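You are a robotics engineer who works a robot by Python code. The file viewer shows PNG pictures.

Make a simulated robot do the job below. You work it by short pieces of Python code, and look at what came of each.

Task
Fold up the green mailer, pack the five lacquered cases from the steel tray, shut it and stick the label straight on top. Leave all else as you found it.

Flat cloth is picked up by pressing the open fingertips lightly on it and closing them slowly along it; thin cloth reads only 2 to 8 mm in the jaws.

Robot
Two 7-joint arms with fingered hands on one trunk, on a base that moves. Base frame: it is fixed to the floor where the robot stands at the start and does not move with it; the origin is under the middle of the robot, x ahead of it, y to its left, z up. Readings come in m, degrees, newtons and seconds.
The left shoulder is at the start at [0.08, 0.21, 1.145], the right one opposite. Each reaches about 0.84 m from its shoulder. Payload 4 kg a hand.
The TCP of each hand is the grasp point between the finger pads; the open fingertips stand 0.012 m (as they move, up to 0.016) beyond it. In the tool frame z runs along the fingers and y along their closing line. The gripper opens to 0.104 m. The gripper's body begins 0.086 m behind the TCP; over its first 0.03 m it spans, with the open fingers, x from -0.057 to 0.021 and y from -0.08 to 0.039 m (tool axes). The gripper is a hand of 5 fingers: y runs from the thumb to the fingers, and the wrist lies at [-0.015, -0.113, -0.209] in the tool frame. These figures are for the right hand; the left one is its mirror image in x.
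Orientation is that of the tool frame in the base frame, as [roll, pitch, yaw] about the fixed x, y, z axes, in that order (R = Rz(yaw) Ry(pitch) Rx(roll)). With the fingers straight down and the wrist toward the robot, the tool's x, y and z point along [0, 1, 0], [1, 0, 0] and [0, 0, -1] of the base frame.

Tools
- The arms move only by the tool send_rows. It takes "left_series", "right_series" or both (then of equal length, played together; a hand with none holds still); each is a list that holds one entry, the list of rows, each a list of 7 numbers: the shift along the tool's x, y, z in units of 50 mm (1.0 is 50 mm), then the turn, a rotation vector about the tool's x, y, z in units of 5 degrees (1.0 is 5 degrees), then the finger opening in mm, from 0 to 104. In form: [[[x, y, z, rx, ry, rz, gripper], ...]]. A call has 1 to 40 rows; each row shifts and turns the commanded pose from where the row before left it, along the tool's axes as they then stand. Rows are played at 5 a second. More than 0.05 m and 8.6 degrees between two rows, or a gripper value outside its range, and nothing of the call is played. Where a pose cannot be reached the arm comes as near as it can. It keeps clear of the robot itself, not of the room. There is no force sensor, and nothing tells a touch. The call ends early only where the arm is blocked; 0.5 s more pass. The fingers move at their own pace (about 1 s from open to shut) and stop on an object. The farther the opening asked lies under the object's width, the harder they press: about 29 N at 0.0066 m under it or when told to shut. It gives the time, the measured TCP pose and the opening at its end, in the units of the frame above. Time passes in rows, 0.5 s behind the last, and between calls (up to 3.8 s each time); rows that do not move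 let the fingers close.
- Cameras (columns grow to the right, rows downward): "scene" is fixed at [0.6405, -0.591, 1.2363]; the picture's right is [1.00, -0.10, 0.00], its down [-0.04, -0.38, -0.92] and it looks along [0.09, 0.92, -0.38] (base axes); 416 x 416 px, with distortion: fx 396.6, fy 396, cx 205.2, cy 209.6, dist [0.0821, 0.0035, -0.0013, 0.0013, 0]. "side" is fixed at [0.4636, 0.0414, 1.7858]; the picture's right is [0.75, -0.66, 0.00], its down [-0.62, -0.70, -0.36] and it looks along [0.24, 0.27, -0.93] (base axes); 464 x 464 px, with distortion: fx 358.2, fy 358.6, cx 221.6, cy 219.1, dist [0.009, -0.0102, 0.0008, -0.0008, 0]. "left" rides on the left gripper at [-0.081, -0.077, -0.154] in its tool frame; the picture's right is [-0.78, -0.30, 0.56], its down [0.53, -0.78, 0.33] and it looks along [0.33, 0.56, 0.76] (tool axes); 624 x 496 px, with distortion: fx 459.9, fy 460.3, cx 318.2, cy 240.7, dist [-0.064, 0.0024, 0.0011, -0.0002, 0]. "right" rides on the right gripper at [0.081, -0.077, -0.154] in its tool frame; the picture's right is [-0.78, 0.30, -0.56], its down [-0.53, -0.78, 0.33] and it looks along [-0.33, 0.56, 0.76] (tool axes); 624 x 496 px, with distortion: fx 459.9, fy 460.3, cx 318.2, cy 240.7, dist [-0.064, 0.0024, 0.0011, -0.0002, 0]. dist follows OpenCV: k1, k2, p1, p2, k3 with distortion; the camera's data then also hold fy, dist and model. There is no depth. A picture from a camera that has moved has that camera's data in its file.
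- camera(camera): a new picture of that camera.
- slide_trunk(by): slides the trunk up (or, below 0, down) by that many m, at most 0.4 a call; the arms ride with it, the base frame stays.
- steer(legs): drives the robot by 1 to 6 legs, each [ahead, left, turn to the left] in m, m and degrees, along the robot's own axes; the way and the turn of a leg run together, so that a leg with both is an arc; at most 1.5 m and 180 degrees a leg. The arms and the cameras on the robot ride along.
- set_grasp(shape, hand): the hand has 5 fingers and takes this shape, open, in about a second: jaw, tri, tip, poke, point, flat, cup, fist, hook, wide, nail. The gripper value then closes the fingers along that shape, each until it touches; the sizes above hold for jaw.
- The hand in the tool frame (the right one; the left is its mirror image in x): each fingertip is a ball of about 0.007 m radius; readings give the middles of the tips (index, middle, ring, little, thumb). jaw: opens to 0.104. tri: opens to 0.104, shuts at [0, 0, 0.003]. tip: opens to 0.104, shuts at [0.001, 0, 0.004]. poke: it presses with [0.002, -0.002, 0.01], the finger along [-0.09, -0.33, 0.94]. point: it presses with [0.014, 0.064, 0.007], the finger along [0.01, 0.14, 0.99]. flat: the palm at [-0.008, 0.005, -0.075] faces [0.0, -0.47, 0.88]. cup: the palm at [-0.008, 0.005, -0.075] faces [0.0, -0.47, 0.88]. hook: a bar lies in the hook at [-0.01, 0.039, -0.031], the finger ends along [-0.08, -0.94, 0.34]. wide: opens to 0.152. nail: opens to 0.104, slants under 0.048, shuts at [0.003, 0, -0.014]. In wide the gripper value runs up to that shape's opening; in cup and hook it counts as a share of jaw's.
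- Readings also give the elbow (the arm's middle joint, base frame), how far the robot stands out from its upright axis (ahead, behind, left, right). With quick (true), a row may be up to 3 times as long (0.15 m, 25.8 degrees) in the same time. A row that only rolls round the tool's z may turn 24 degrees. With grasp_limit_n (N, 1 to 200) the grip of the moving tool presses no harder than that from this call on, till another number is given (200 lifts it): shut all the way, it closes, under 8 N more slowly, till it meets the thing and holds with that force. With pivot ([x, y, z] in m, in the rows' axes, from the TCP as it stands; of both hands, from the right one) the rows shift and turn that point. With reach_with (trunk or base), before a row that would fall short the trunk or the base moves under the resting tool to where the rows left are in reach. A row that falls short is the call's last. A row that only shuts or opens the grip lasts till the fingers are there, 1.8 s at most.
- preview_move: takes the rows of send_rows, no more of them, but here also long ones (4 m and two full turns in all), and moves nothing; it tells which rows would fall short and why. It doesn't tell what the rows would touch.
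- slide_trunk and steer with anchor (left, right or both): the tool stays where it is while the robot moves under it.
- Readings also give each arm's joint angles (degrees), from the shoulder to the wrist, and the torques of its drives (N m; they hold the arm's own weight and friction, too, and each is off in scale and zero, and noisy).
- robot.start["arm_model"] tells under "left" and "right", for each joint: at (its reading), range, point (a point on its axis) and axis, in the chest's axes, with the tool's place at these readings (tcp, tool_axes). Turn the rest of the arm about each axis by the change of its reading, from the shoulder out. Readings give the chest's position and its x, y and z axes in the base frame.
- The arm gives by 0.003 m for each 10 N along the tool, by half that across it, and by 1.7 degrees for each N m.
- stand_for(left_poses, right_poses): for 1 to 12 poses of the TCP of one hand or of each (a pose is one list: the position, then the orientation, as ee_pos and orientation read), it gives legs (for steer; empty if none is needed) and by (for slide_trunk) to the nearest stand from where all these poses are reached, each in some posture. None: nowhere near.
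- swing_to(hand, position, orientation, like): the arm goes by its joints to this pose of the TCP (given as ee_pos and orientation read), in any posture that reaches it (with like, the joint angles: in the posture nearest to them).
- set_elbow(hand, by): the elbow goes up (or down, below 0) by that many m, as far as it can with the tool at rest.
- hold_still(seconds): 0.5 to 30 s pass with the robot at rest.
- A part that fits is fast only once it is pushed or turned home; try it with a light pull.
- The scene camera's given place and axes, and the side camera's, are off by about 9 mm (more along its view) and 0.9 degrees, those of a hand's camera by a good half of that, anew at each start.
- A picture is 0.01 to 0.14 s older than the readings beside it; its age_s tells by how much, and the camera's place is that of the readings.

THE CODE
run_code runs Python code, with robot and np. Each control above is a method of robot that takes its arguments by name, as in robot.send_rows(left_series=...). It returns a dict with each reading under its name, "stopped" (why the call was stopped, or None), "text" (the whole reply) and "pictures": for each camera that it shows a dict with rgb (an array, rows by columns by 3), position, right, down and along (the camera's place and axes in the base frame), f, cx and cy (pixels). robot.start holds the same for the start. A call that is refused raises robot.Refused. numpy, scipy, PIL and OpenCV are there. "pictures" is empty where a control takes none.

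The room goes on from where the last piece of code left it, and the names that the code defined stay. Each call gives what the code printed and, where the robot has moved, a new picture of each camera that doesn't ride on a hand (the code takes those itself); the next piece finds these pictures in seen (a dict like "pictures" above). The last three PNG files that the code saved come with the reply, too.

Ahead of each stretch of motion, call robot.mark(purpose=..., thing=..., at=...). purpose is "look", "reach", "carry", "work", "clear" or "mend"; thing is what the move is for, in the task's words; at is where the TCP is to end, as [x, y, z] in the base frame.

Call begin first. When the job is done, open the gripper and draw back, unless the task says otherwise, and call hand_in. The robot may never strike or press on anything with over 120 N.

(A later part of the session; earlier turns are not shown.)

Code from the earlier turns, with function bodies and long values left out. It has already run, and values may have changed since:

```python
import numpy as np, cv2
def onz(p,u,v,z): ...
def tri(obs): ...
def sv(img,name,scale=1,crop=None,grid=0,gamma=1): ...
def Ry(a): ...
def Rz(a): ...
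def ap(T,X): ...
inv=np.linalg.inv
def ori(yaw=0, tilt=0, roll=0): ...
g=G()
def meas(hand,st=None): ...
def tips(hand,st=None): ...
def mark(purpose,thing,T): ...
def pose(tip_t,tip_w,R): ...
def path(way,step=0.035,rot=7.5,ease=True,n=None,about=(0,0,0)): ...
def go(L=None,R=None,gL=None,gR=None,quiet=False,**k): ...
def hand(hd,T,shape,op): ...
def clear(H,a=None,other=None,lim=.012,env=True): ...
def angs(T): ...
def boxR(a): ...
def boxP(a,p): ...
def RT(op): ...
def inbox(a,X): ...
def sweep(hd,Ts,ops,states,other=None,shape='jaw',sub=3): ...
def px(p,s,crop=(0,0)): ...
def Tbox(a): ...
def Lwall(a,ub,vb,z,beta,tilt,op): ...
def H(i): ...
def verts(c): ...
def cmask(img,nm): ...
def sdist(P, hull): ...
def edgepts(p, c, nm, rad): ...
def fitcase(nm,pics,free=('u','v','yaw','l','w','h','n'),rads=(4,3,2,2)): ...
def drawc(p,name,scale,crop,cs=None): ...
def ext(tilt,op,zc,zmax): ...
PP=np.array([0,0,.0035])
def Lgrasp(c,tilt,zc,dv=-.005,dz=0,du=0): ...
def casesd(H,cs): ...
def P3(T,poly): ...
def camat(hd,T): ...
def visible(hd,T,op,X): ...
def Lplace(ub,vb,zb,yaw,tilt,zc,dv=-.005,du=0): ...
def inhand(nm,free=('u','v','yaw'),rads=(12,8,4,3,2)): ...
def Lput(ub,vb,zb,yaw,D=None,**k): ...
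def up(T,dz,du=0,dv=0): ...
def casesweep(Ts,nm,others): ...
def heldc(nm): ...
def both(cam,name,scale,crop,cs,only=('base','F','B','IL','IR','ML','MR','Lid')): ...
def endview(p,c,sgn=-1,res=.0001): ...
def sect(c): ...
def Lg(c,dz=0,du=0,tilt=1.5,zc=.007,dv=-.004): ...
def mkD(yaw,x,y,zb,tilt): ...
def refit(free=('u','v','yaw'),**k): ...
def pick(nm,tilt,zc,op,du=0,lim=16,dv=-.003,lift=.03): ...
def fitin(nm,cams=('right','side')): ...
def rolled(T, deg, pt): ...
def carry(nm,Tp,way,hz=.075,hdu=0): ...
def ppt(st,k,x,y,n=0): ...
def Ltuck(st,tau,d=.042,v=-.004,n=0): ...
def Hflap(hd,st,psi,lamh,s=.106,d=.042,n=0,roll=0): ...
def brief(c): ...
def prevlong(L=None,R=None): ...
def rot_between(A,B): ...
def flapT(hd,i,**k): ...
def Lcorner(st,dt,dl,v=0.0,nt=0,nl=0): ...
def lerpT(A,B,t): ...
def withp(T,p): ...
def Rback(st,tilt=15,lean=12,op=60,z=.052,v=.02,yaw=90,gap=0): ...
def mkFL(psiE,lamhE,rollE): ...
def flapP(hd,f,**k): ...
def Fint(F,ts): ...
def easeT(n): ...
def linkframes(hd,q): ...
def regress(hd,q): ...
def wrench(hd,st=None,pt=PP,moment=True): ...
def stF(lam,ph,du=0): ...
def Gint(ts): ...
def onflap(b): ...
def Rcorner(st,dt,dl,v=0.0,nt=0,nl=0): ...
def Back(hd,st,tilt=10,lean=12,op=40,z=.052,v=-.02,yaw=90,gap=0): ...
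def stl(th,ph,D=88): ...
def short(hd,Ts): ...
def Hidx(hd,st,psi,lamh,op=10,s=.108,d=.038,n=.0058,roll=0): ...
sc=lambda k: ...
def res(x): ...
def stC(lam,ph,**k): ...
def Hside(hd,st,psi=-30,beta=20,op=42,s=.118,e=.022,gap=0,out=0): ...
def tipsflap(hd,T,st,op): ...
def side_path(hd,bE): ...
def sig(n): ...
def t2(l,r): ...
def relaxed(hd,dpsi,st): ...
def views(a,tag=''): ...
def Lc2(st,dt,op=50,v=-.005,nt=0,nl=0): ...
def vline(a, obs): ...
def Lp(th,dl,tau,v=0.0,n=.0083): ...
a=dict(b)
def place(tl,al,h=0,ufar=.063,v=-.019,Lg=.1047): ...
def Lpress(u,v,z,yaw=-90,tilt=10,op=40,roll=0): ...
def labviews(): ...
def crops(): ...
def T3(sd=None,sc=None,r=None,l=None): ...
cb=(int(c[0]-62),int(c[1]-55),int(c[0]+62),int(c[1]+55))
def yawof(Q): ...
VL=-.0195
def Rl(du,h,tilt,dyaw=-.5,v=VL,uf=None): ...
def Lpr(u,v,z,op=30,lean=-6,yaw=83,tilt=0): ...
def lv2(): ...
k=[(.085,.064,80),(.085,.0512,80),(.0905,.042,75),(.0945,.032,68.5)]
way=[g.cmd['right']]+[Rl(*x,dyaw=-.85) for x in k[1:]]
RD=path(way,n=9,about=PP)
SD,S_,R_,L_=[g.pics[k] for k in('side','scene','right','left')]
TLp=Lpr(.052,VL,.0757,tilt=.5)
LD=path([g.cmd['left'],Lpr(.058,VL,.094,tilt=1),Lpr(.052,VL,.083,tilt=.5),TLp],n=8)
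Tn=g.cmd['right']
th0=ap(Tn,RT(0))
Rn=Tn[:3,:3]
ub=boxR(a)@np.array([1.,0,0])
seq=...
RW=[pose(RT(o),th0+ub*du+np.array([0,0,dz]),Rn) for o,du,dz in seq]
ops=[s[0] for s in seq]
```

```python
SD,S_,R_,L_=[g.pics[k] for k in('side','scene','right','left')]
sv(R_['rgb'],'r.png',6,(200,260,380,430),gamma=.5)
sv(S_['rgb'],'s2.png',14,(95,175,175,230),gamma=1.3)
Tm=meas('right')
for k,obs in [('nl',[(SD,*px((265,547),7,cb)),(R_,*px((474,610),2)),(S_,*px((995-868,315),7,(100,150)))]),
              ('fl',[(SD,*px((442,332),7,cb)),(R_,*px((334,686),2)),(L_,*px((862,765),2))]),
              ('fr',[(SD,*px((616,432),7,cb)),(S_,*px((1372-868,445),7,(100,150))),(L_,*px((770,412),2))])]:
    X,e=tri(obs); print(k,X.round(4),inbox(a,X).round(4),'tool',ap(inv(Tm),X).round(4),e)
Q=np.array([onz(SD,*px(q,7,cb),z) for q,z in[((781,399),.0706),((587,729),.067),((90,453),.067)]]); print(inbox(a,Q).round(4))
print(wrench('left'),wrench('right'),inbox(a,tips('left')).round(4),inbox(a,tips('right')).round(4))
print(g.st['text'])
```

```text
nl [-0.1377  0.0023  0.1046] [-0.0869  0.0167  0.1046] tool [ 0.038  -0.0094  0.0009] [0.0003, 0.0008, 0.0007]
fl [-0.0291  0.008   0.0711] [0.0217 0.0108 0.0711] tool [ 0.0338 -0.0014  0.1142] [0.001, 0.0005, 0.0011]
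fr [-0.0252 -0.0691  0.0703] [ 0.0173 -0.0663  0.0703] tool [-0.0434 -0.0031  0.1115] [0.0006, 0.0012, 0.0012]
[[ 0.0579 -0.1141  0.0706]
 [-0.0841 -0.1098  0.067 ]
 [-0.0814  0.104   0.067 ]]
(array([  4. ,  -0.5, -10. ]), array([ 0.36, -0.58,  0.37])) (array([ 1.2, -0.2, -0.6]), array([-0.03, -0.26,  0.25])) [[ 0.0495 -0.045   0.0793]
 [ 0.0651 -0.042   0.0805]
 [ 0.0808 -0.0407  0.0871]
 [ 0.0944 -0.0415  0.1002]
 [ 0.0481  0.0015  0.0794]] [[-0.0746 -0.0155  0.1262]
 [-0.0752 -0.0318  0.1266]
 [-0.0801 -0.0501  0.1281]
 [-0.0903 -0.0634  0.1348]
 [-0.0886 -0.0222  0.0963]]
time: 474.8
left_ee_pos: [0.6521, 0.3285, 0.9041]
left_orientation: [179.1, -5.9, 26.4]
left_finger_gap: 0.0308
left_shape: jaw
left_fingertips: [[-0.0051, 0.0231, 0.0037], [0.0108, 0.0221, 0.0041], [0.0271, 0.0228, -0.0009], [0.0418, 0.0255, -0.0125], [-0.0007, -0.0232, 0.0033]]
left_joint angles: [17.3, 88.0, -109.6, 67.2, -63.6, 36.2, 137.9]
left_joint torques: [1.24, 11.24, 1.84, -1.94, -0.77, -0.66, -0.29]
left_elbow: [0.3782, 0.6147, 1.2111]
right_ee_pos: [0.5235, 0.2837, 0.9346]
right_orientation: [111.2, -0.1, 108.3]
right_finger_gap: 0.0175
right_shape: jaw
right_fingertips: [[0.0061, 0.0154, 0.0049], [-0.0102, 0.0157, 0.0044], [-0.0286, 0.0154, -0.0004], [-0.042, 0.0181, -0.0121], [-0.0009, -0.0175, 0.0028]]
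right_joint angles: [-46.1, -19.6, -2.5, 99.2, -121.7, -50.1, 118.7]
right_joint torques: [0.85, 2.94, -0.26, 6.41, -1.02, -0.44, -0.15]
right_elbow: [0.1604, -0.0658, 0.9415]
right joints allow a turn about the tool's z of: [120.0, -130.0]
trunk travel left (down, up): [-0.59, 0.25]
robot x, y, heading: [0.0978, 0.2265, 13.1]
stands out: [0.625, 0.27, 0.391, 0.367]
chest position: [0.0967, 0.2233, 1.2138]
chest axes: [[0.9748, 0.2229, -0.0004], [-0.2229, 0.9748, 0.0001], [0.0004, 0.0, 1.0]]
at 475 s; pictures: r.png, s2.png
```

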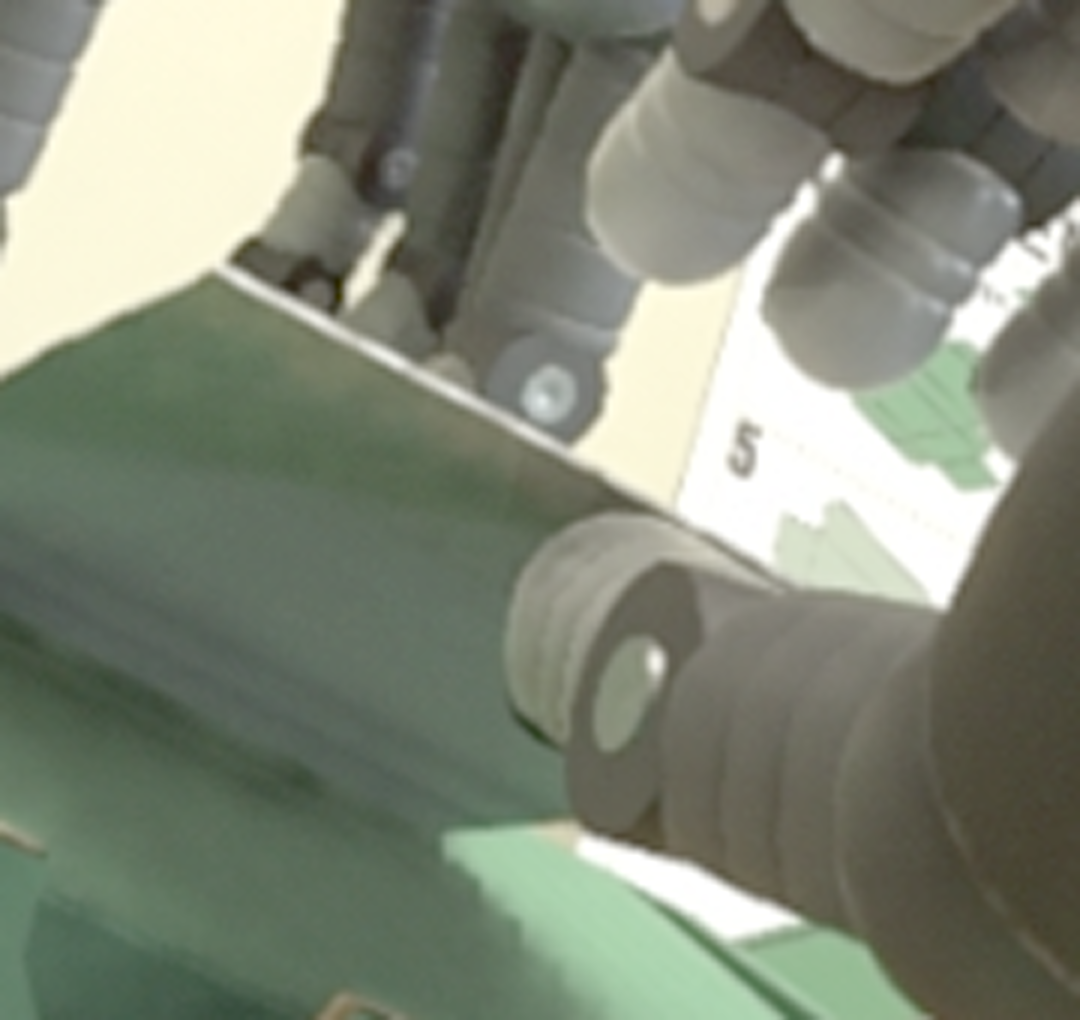

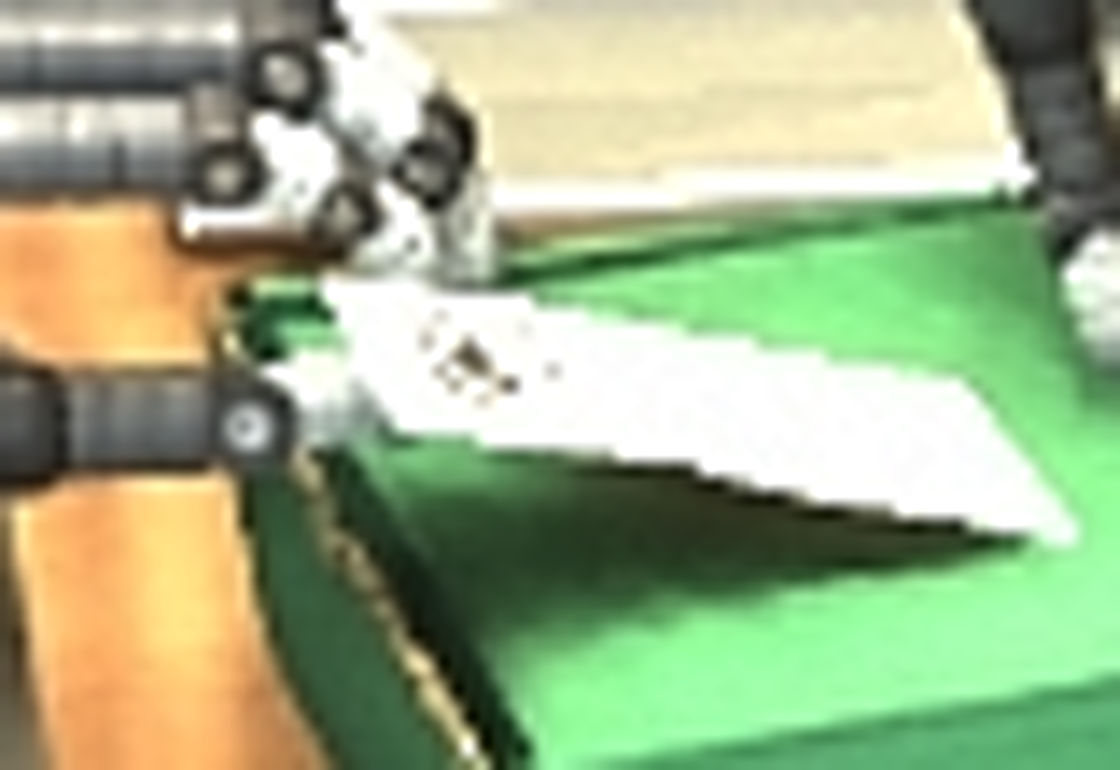

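```python
a_prev=dict(a)
ctr=boxP(a,[-.0148,-.0022,0]); a=dict(a,u=ctr[0],v=ctr[1],yaw=a['yaw']-1.0)
print(inbox(a,Q).round(4))
ub=boxR(a)@np.array([1.,0,0]); vb=boxR(a)@np.array([0,1.,0])
Tn=g.cmd['right']; T1=withp(Tn,Tn[:3,3]+ub*.014-vb*.003)
TLh=Lpr(.055,VL,.097,tilt=.5)
n=6
LD=path([g.cmd['left'],up(g.cmd['left'],.01),TLh],n=n); RD=[Tn]+path([Tn,T1],n=n-1)
print(short('left',LD),short('right',RD))
mark('mend','label',T1)
r=go(L=LD,R=RD,gL=30,gR=18)
lv2()
```

```text
[[ 0.0746 -0.1106  0.0706]
 [-0.0674 -0.1088  0.067 ]
 [-0.0684  0.105   0.067 ]]
ok ok
t 477.2 stopped None chest [-0.559  0.003  0.395]
left tcp [-0.0051 -0.0234  0.0992] err [-0.3 -0.3 -1.4] [ 0.3 -0.1  0.1] gap 0.0303 q [18.6, 89.7, -108.0, 70.8, -65.4, 37.5, 140.4] elbow [-0.201  0.327  0.401]
   tips [[-0.0065, -0.045, 0.0949], [0.0105, -0.0427, 0.0967], [0.0259, -0.04, 0.1034], [0.0395, -0.0396, 0.1165], [-0.0099, -0.001, 0.096]]
   tool tips [[-0.0063, 0.0207, 0.004], [0.0108, 0.0221, 0.0041], [0.0271, 0.0228, -0.0009], [0.0418, 0.0255, -0.0125], [-0.0002, -0.023, 0.0028]] tau [-0.22, 13.25, 5.31, -0.33, 0.27, -0.72, 0.02]
right tcp [-0.1169 -0.0347  0.1139] err [1.3 0.6 0. ] [ 0.1 -0.2 -0.1] gap 0.0184 q [-43.7, -18.1, -2.0, 98.6, -122.8, -47.3, 119.8] elbow [-0.561 -0.286  0.117]
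   tips [[-0.1073, -0.0277, 0.1265], [-0.1062, -0.044, 0.1269], [-0.109, -0.0627, 0.1283], [-0.1177, -0.077, 0.1351], [-0.1205, -0.0359, 0.0966]]
   tool tips [[0.0061, 0.0154, 0.0049], [-0.0102, 0.0157, 0.0044], [-0.0286, 0.0154, -0.0004], [-0.042, 0.0181, -0.0121], [-0.0009, -0.0175, 0.0028]] tau [0.48, 3.45, -0.29, 6.59, -0.9, -0.54, -0.18]
at 477 s; pictures: scene, side, fx.png, l.png, r.png
```

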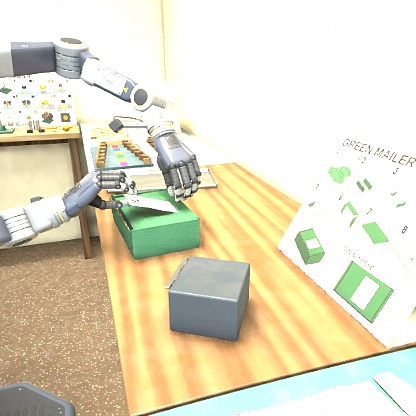

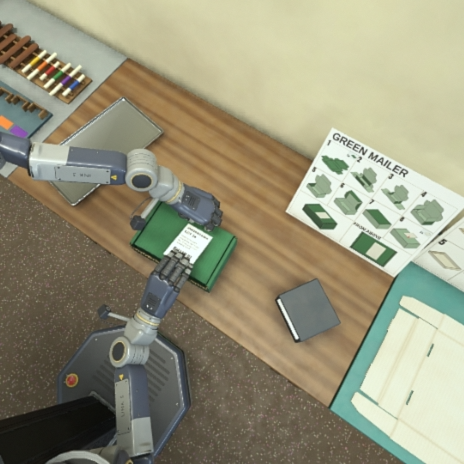

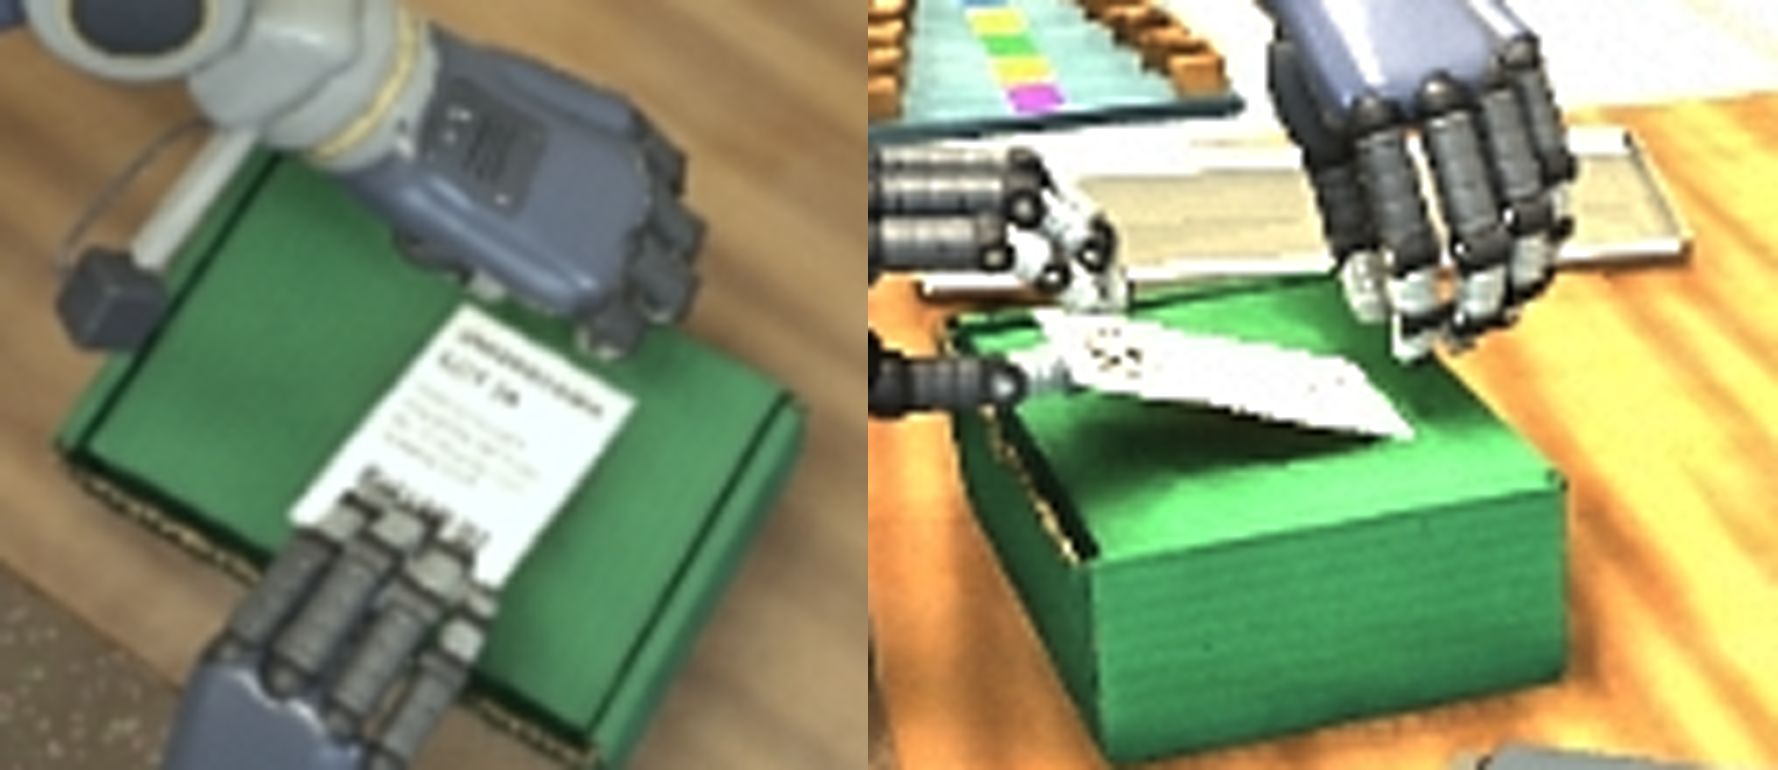

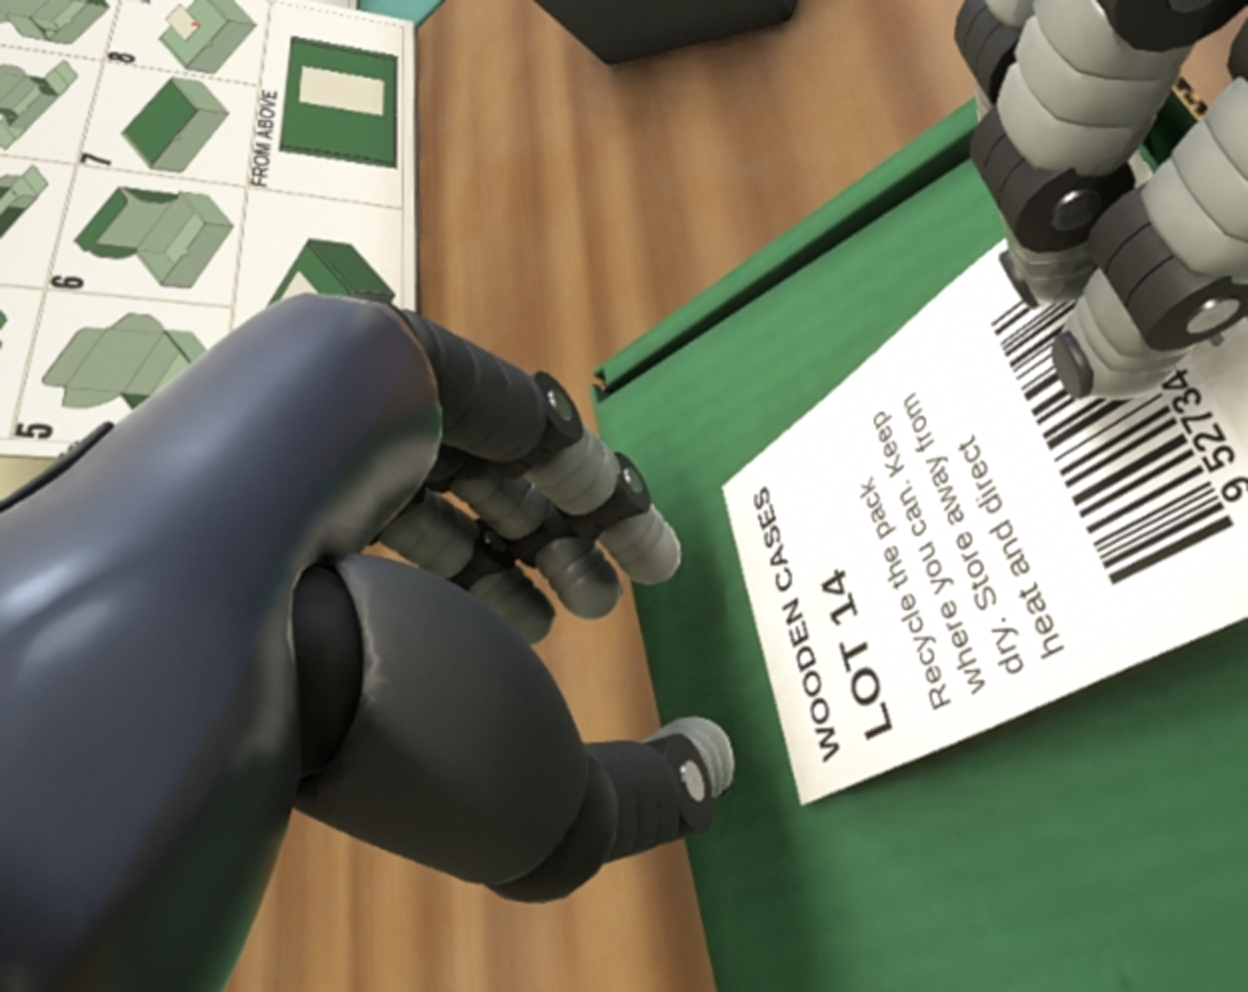

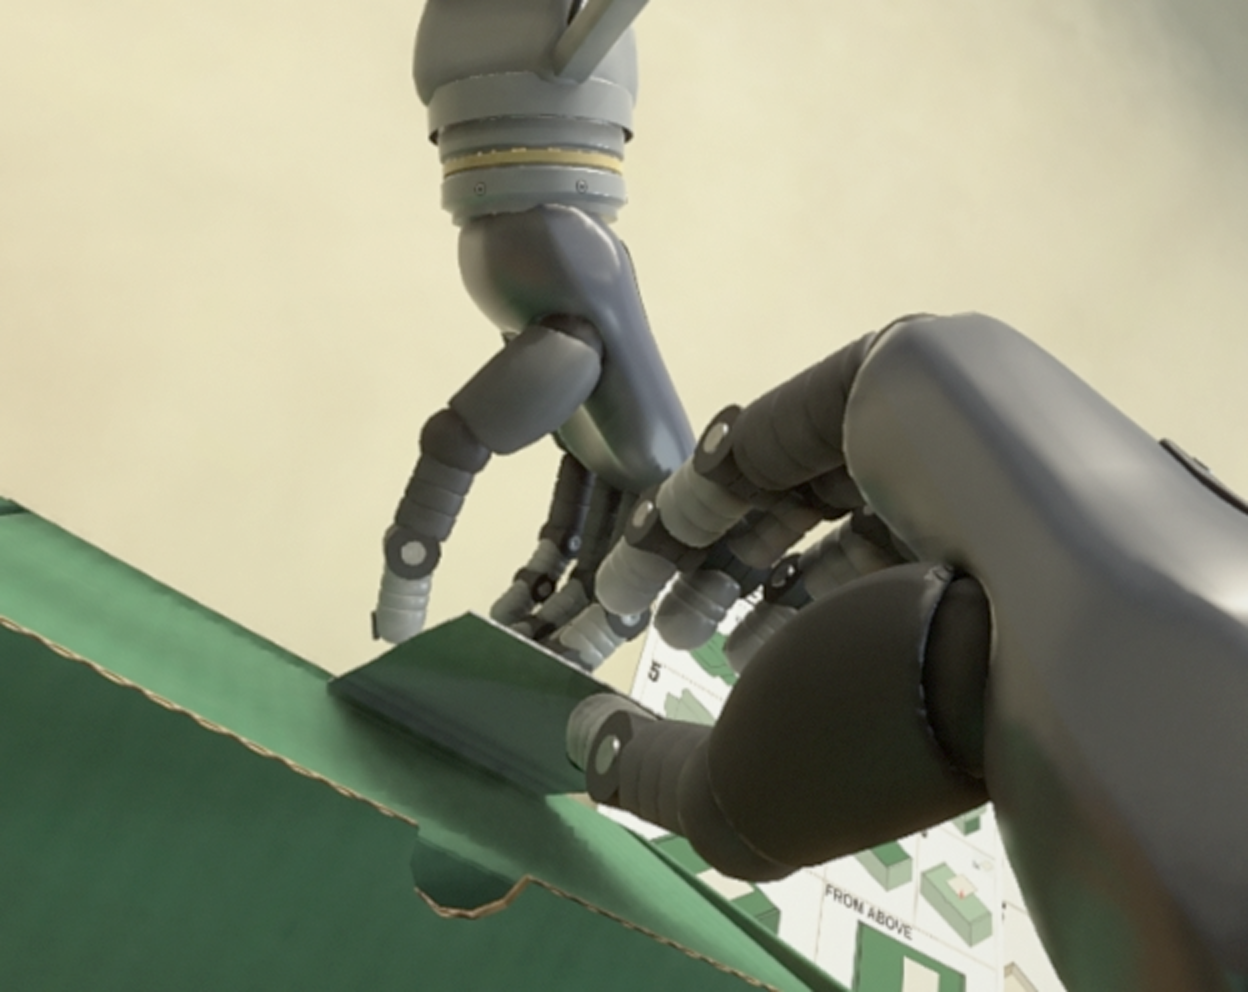

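```python
SD,S_,R_,L_=[g.pics[k] for k in('side','scene','right','left')]
sv(L_['rgb'],'l.png',8,(520,100,624,270))
Tm=meas('right')
for k,obs in [('nl',[(SD,*px((288,516),7,cb)),(R_,*px((470,612),2)),(S_,*px((1033-868,309),7,(100,150)))]),
              ('fl',[(SD,*px((464,303),7,cb)),(R_,*px((327,686),2)),(L_,*px((802,805),2))]),
              ('fr',[(SD,*px((638,403),7,cb)),(S_,*px((1415-868,438),7,(100,150))),(L_,*px((723,486),2))])]:
    X,e=tri(obs); print(k,inbox(a,X).round(4),'tool',ap(inv(Tm),X).round(4),e)
print('L cam rear edge',[inbox(a,onz(L_,*px(q,2),.0706)).round(4) for q in[(594,392),(655,700),(716,988)]],'label far',[inbox(a,onz(L_,*px(q,2),.0706)).round(4) for q in[(802,805),(723,486)]])
print('bump',ap(inv(Tm),onz(L_,*px((1215,340),2),.1035)).round(4))
```

```text
nl [-0.0595  0.0159  0.1048] tool [ 0.037  -0.0102 -0.0008] [0.0006, 0.0006, 0.0001]
fl [0.0503 0.0124 0.0701] tool [ 0.0332 -0.0026  0.1141] [0.001, 0.0008, 0.0009]
fr [ 0.0474 -0.0646  0.0703] tool [-0.0438 -0.0034  0.1111] [0.0002, 0.0005, 0.0007]
L cam rear edge [array([ 0.08  , -0.115 ,  0.0706]), array([ 0.082 , -0.0222,  0.0706]), array([0.0825, 0.0412, 0.0706])] label far [array([0.051 , 0.0121, 0.0706]), array([ 0.0481, -0.0648,  0.0706])]
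bump [-0.0012 -0.0097  0.0036]
at 477 s; pictures: l.png
```

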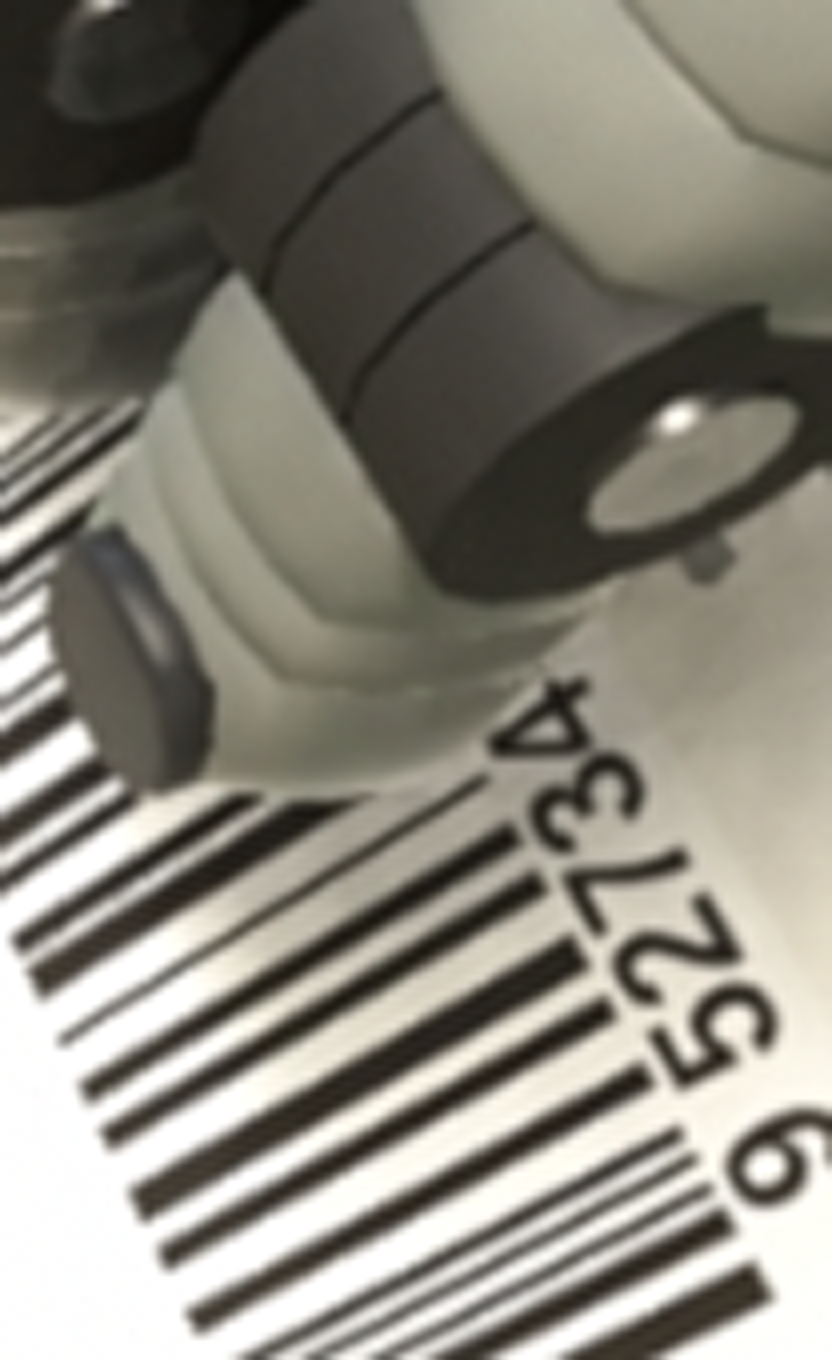

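```python
Tn=g.cmd['right']; th=ap(Tn,RT(18))
T1=pose(RT(18),th+ub*.0145,Rz(1.9)@Tn[:3,:3])
RD=path([Tn,T1],n=5,about=RT(18))
mark('mend','label',T1)
r=go(R=RD,gR=18)
lv2()
```

```text
t 478.5 stopped None chest [-0.559  0.003  0.395]
right tcp [-0.103  -0.0346  0.1135] err [ 0.8 -0.8 -0.4] [-0.   0.1 -0.1] gap 0.0171 q [-43.9, -16.7, 1.2, 98.0, -124.2, -42.6, 122.3] elbow [-0.56  -0.278  0.112]
   tips [[-0.0936, -0.0273, 0.126], [-0.0919, -0.0436, 0.1265], [-0.0942, -0.0624, 0.128], [-0.1024, -0.0769, 0.1348], [-0.1067, -0.036, 0.0962]]
   tool tips [[0.0061, 0.0154, 0.0049], [-0.0102, 0.0157, 0.0044], [-0.0286, 0.0154, -0.0004], [-0.042, 0.0181, -0.0121], [-0.0009, -0.0175, 0.0028]] tau [0.19, 3.71, -0.26, 6.88, -0.82, -0.52, -0.13]
at 479 s; pictures: scene, side, fx.png, l.png, r.png
```

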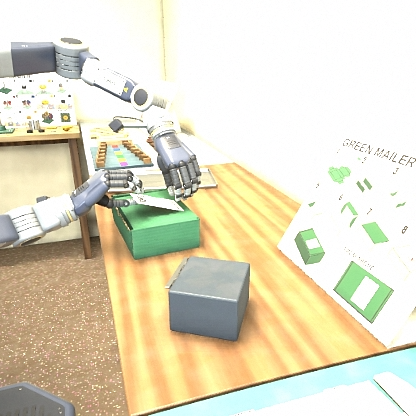

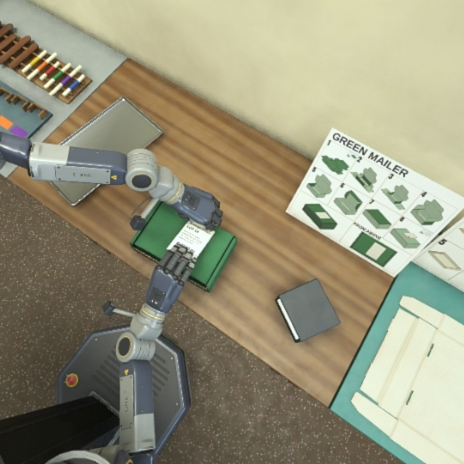

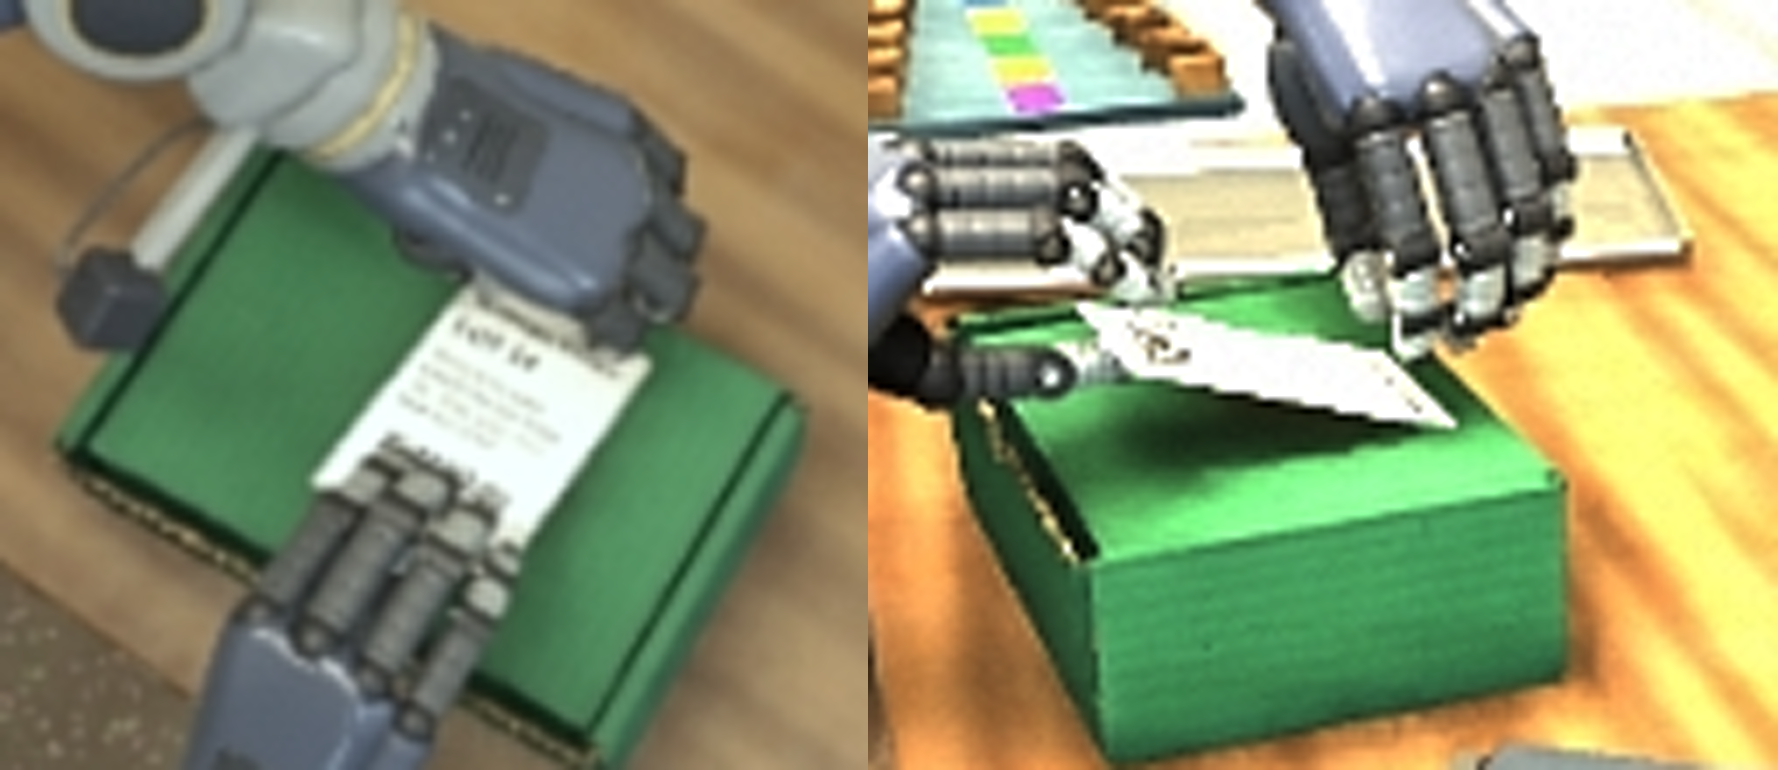

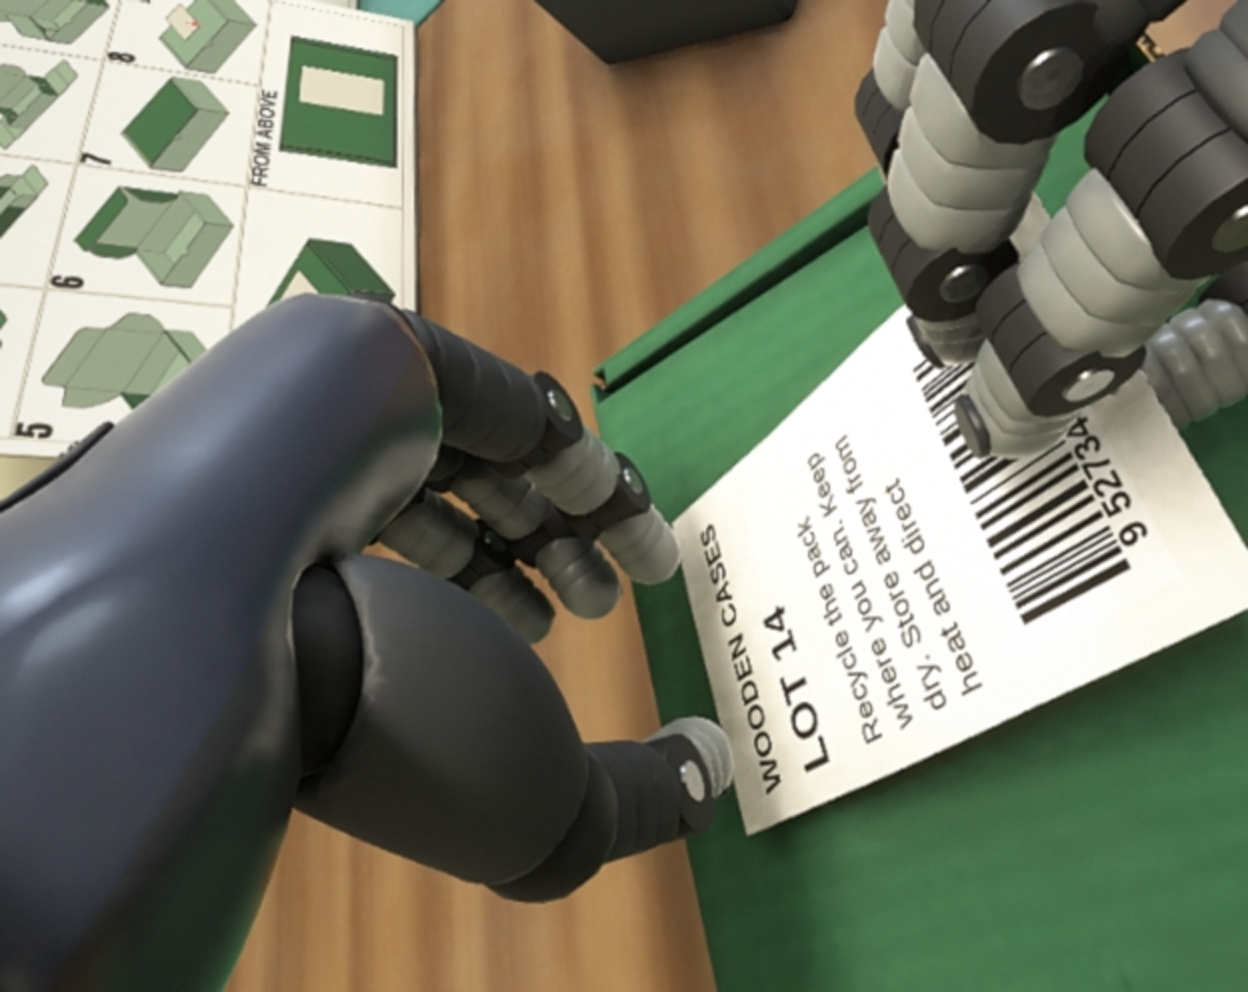

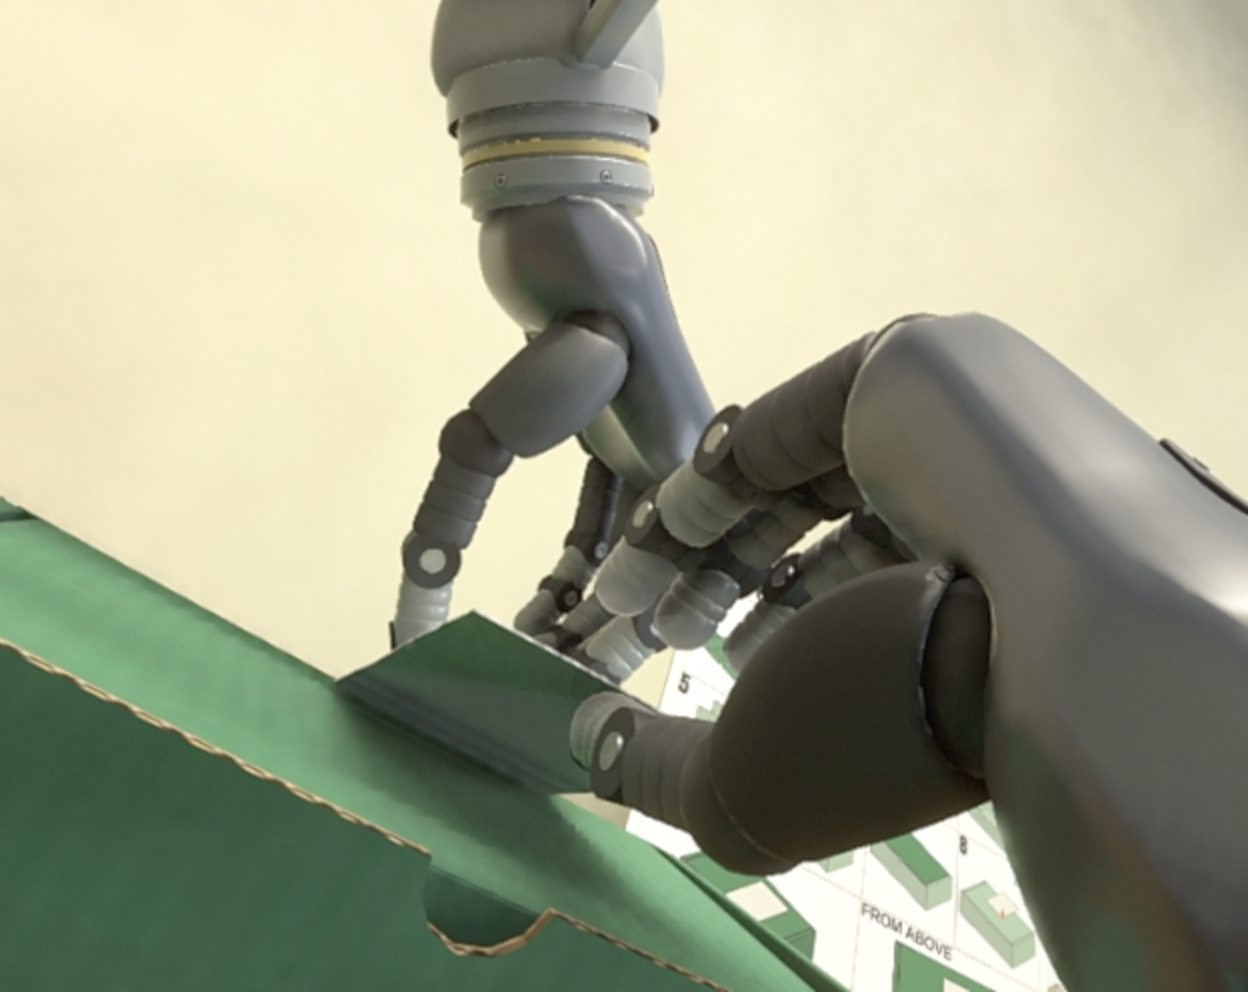

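```python
SD,S_,R_,L_=[g.pics[k] for k in('side','scene','right','left')]
Tm=meas('right')
for k,obs in [('nl',[(SD,*px((311,486),7,cb)),(R_,*px((473,611),2)),(S_,*px((1077-868,303),7,(100,150)))]),
              ('fl',[(R_,*px((338,681),2)),(L_,*px((748,835),2))]),
              ('fr',[(SD,*px((655,360),7,cb)),(S_,*px((1457-868,427),7,(100,150))),(L_,*px((672,525),2))])]:
    X,e=tri(obs); print(k,inbox(a,X).round(4),'tool',ap(inv(Tm),X).round(4),e)
print('label far (L cam)',[inbox(a,onz(L_,*px(q,2),.0706)).round(4) for q in[(748,835),(672,525)]])
sv(L_['rgb'],'l.png',8,(520,130,624,270)); sv(R_['rgb'],'r.png',6,(150,280,360,420),gamma=.5)
```

```text
nl [-0.0454  0.0155  0.1053] tool [ 0.0379 -0.0087  0.0003] [0.0007, 0.0007, 0.0006]
fl [0.0647 0.0144 0.0722] tool [0.0331 0.001  0.1147] [0.0001, 0.0001]
fr [ 0.0642 -0.0618  0.0709] tool [-0.043  -0.0013  0.1124] [0.0007, 0.0015, 0.0008]
label far (L cam) [array([0.0658, 0.0142, 0.0706]), array([ 0.0653, -0.0624,  0.0706])]
at 479 s; pictures: l.png, r.png
```

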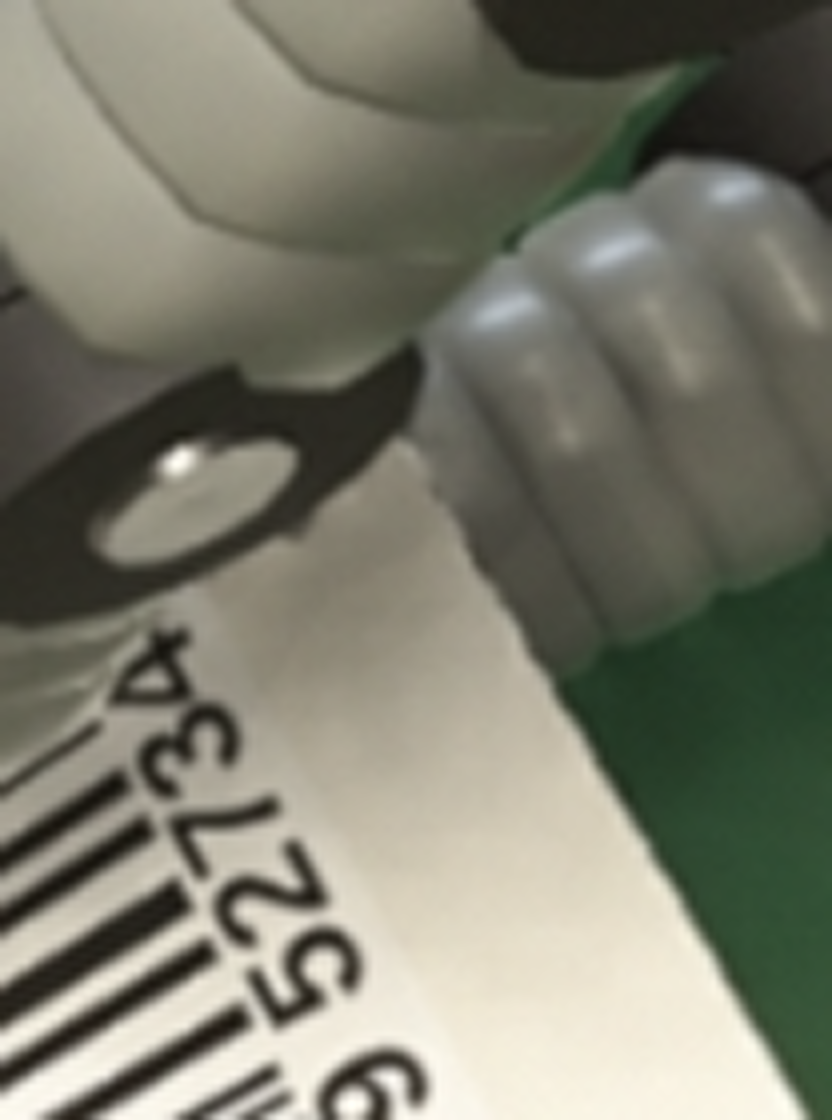

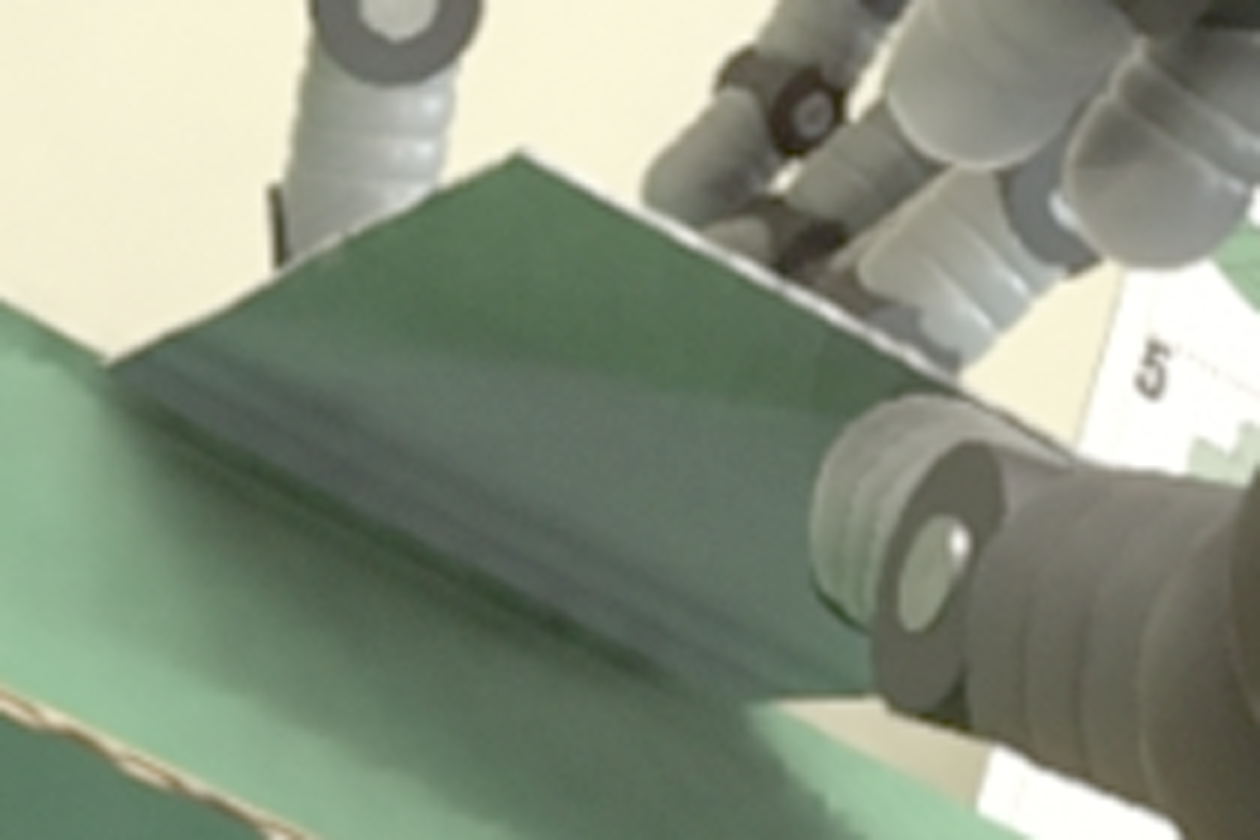

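```python
TT=ap(inv(meas('left')),tips('left'))[[0,1,4]]
def Lpr3(u,v,z,yaw=83):
    from scipy.optimize import fsolve
    def mk(x): return pose((TT[0]+TT[2])/2,boxP(a,[u,v,z]),boxR(a)@Ry(x[0])@ori(-yaw,x[1]))
    def f(x):
        Y=inbox(a,ap(mk(x),TT)); hh=Y[:,2]-Y[:,0]*np.tan(np.radians(1.7)); return [hh[0]-hh[1],hh[0]-hh[2]]
    x=fsolve(f,[0.1,0.1]); return mk(x)
VL=-.0237
TLp=Lpr3(.024,VL,.0728); print(inbox(a,ap(TLp,TT)).round(4),angs(TLp))
Tn=g.cmd['right']; th=ap(Tn,RT(18)); print(inbox(a,th))
seq=[(26,-.001),(34,-.003),(40,-.005),(40,-.006)]
RW=[pose(RT(o),th+np.array([0,0,dz]),Tn[:3,:3]) for o,dz in seq]; ops=[s[0] for s in seq]
for T,o in zip(RW,ops): print(clear(hand('right',T,'jaw',o),a,other=hand('left',TLp,'jaw',30),lim=.03))
LD=path([g.cmd['left'],Lpr3(.03,VL,.096),Lpr3(.024,VL,.086),TLp],n=8)
sweep('left',LD,30,a,other=hand('right',RW[-1],'jaw',40)); print(short('left',LD),short('right',RW))
```

```text
[[ 0.0236 -0.0458  0.0728]
 [ 0.0408 -0.0451  0.0733]
 [ 0.0244 -0.0016  0.0728]] (-78, 2, 2)
[-0.04565668 -0.02154112  0.09708651]
{'F': ('t2', 18.3), 'Lid': ('t2', 18.7), 'Tuck': ('t2', 18.7), 'other': ('i3', 't0', 31.9)}
{'F': ('t2', 17.7), 'Lid': ('t2', 18.0), 'Tuck': ('t2', 18.0), 'other': ('i3', 't0', 28.4)}
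{'F': ('t2', 16.8), 'Lid': ('t2', 16.9), 'Tuck': ('t2', 16.9), 'other': ('i3', 't0', 25.8)}
{'F': ('t2', 15.9), 'Lid': ('t2', 15.9), 'Tuck': ('t2', 15.9), 'other': ('i3', 't0', 26.0)}
{'other': ('t0', 'i3', 26.0, 7), 'Lid': ('t3', -3.7, 7)}
ok ok
at 479 s; pictures: scene, side
```

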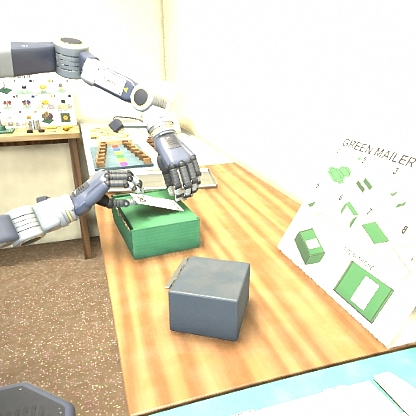

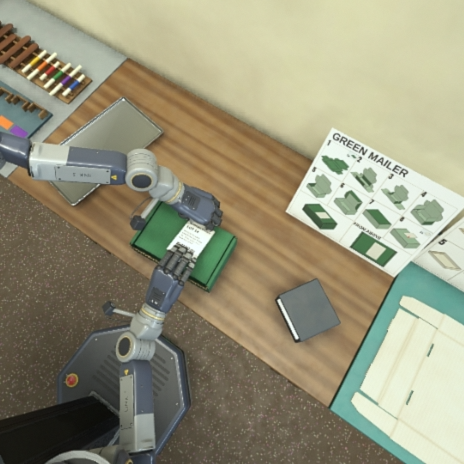

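```python
T1=up(Tn,-.011); print(clear(hand('right',T1,'jaw',18),a,other=hand('left',TLp,'jaw',30),lim=.03))
RD=path([Tn,T1],n=4); LDs=[g.cmd['left']]+LD+[TLp]*2; RDs=RD+[T1]*(len(LDs)-4)
mark('work','label',TLp)
r=go(L=LDs,R=RDs,gL=30,gR=18)
lv2(); print(wrench('left'),wrench('right'),inbox(a,tips('left')).round(4))
```

```text
{'F': ('t2', 6.9), 'Lid': ('t2', 7.6), 'Tuck': ('t2', 7.6)}
t 481.9 stopped None chest [-0.561  0.003  0.393]
left tcp [-0.0366 -0.0327  0.0816] err [-1.9 -2.1  5.3] [ 0.2 -0.3  0.2] gap 0.0302 q [19.1, 87.8, -109.2, 73.5, -64.7, 36.0, 142.2] elbow [-0.205  0.329  0.389]
   tips [[-0.0379, -0.0562, 0.0782], [-0.0212, -0.052, 0.0786], [-0.0054, -0.0491, 0.0842], [0.0091, -0.0484, 0.0964], [-0.0416, -0.0103, 0.0781]]
   tool tips [[-0.0064, 0.0226, 0.0038], [0.0108, 0.0221, 0.0041], [0.0271, 0.0228, -0.0009], [0.0418, 0.0255, -0.0125], [-0.0002, -0.023, 0.0028]] tau [-0.49, 8.01, 0.34, -0.39, -0.41, 0.05, -0.14]
right tcp [-0.103  -0.034   0.1031] err [ 0.7 -0.2  0.2] [ 0.  -0.  -0.2] gap 0.0167 q [-44.5, -16.3, 2.0, 95.5, -125.8, -43.7, 124.8] elbow [-0.556 -0.281  0.108]
   tips [[-0.0937, -0.0267, 0.1156], [-0.092, -0.0429, 0.1161], [-0.0943, -0.0617, 0.1176], [-0.1025, -0.0763, 0.1244], [-0.1067, -0.0354, 0.0858]]
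   tool tips [[0.0061, 0.0154, 0.0049], [-0.0102, 0.0157, 0.0044], [-0.0286, 0.0154, -0.0004], [-0.042, 0.0181, -0.0121], [-0.0009, -0.0175, 0.0028]] tau [0.36, 4.13, -0.57, 6.32, -0.74, -0.7, -0.22]
(array([  1.6,  -2.9, -15.4]), array([ 0.37, -0.39,  0.32])) (array([ 0.9,  2. , -0.9]), array([ 0.05, -0.24, -0.49])) [[ 0.0217 -0.0496  0.0782]
 [ 0.0387 -0.0469  0.0786]
 [ 0.0548 -0.0455  0.0842]
 [ 0.0692 -0.046   0.0964]
 [ 0.0222 -0.0035  0.0781]]
at 482 s; pictures: scene, side, fx.png, l.png, r.png
```

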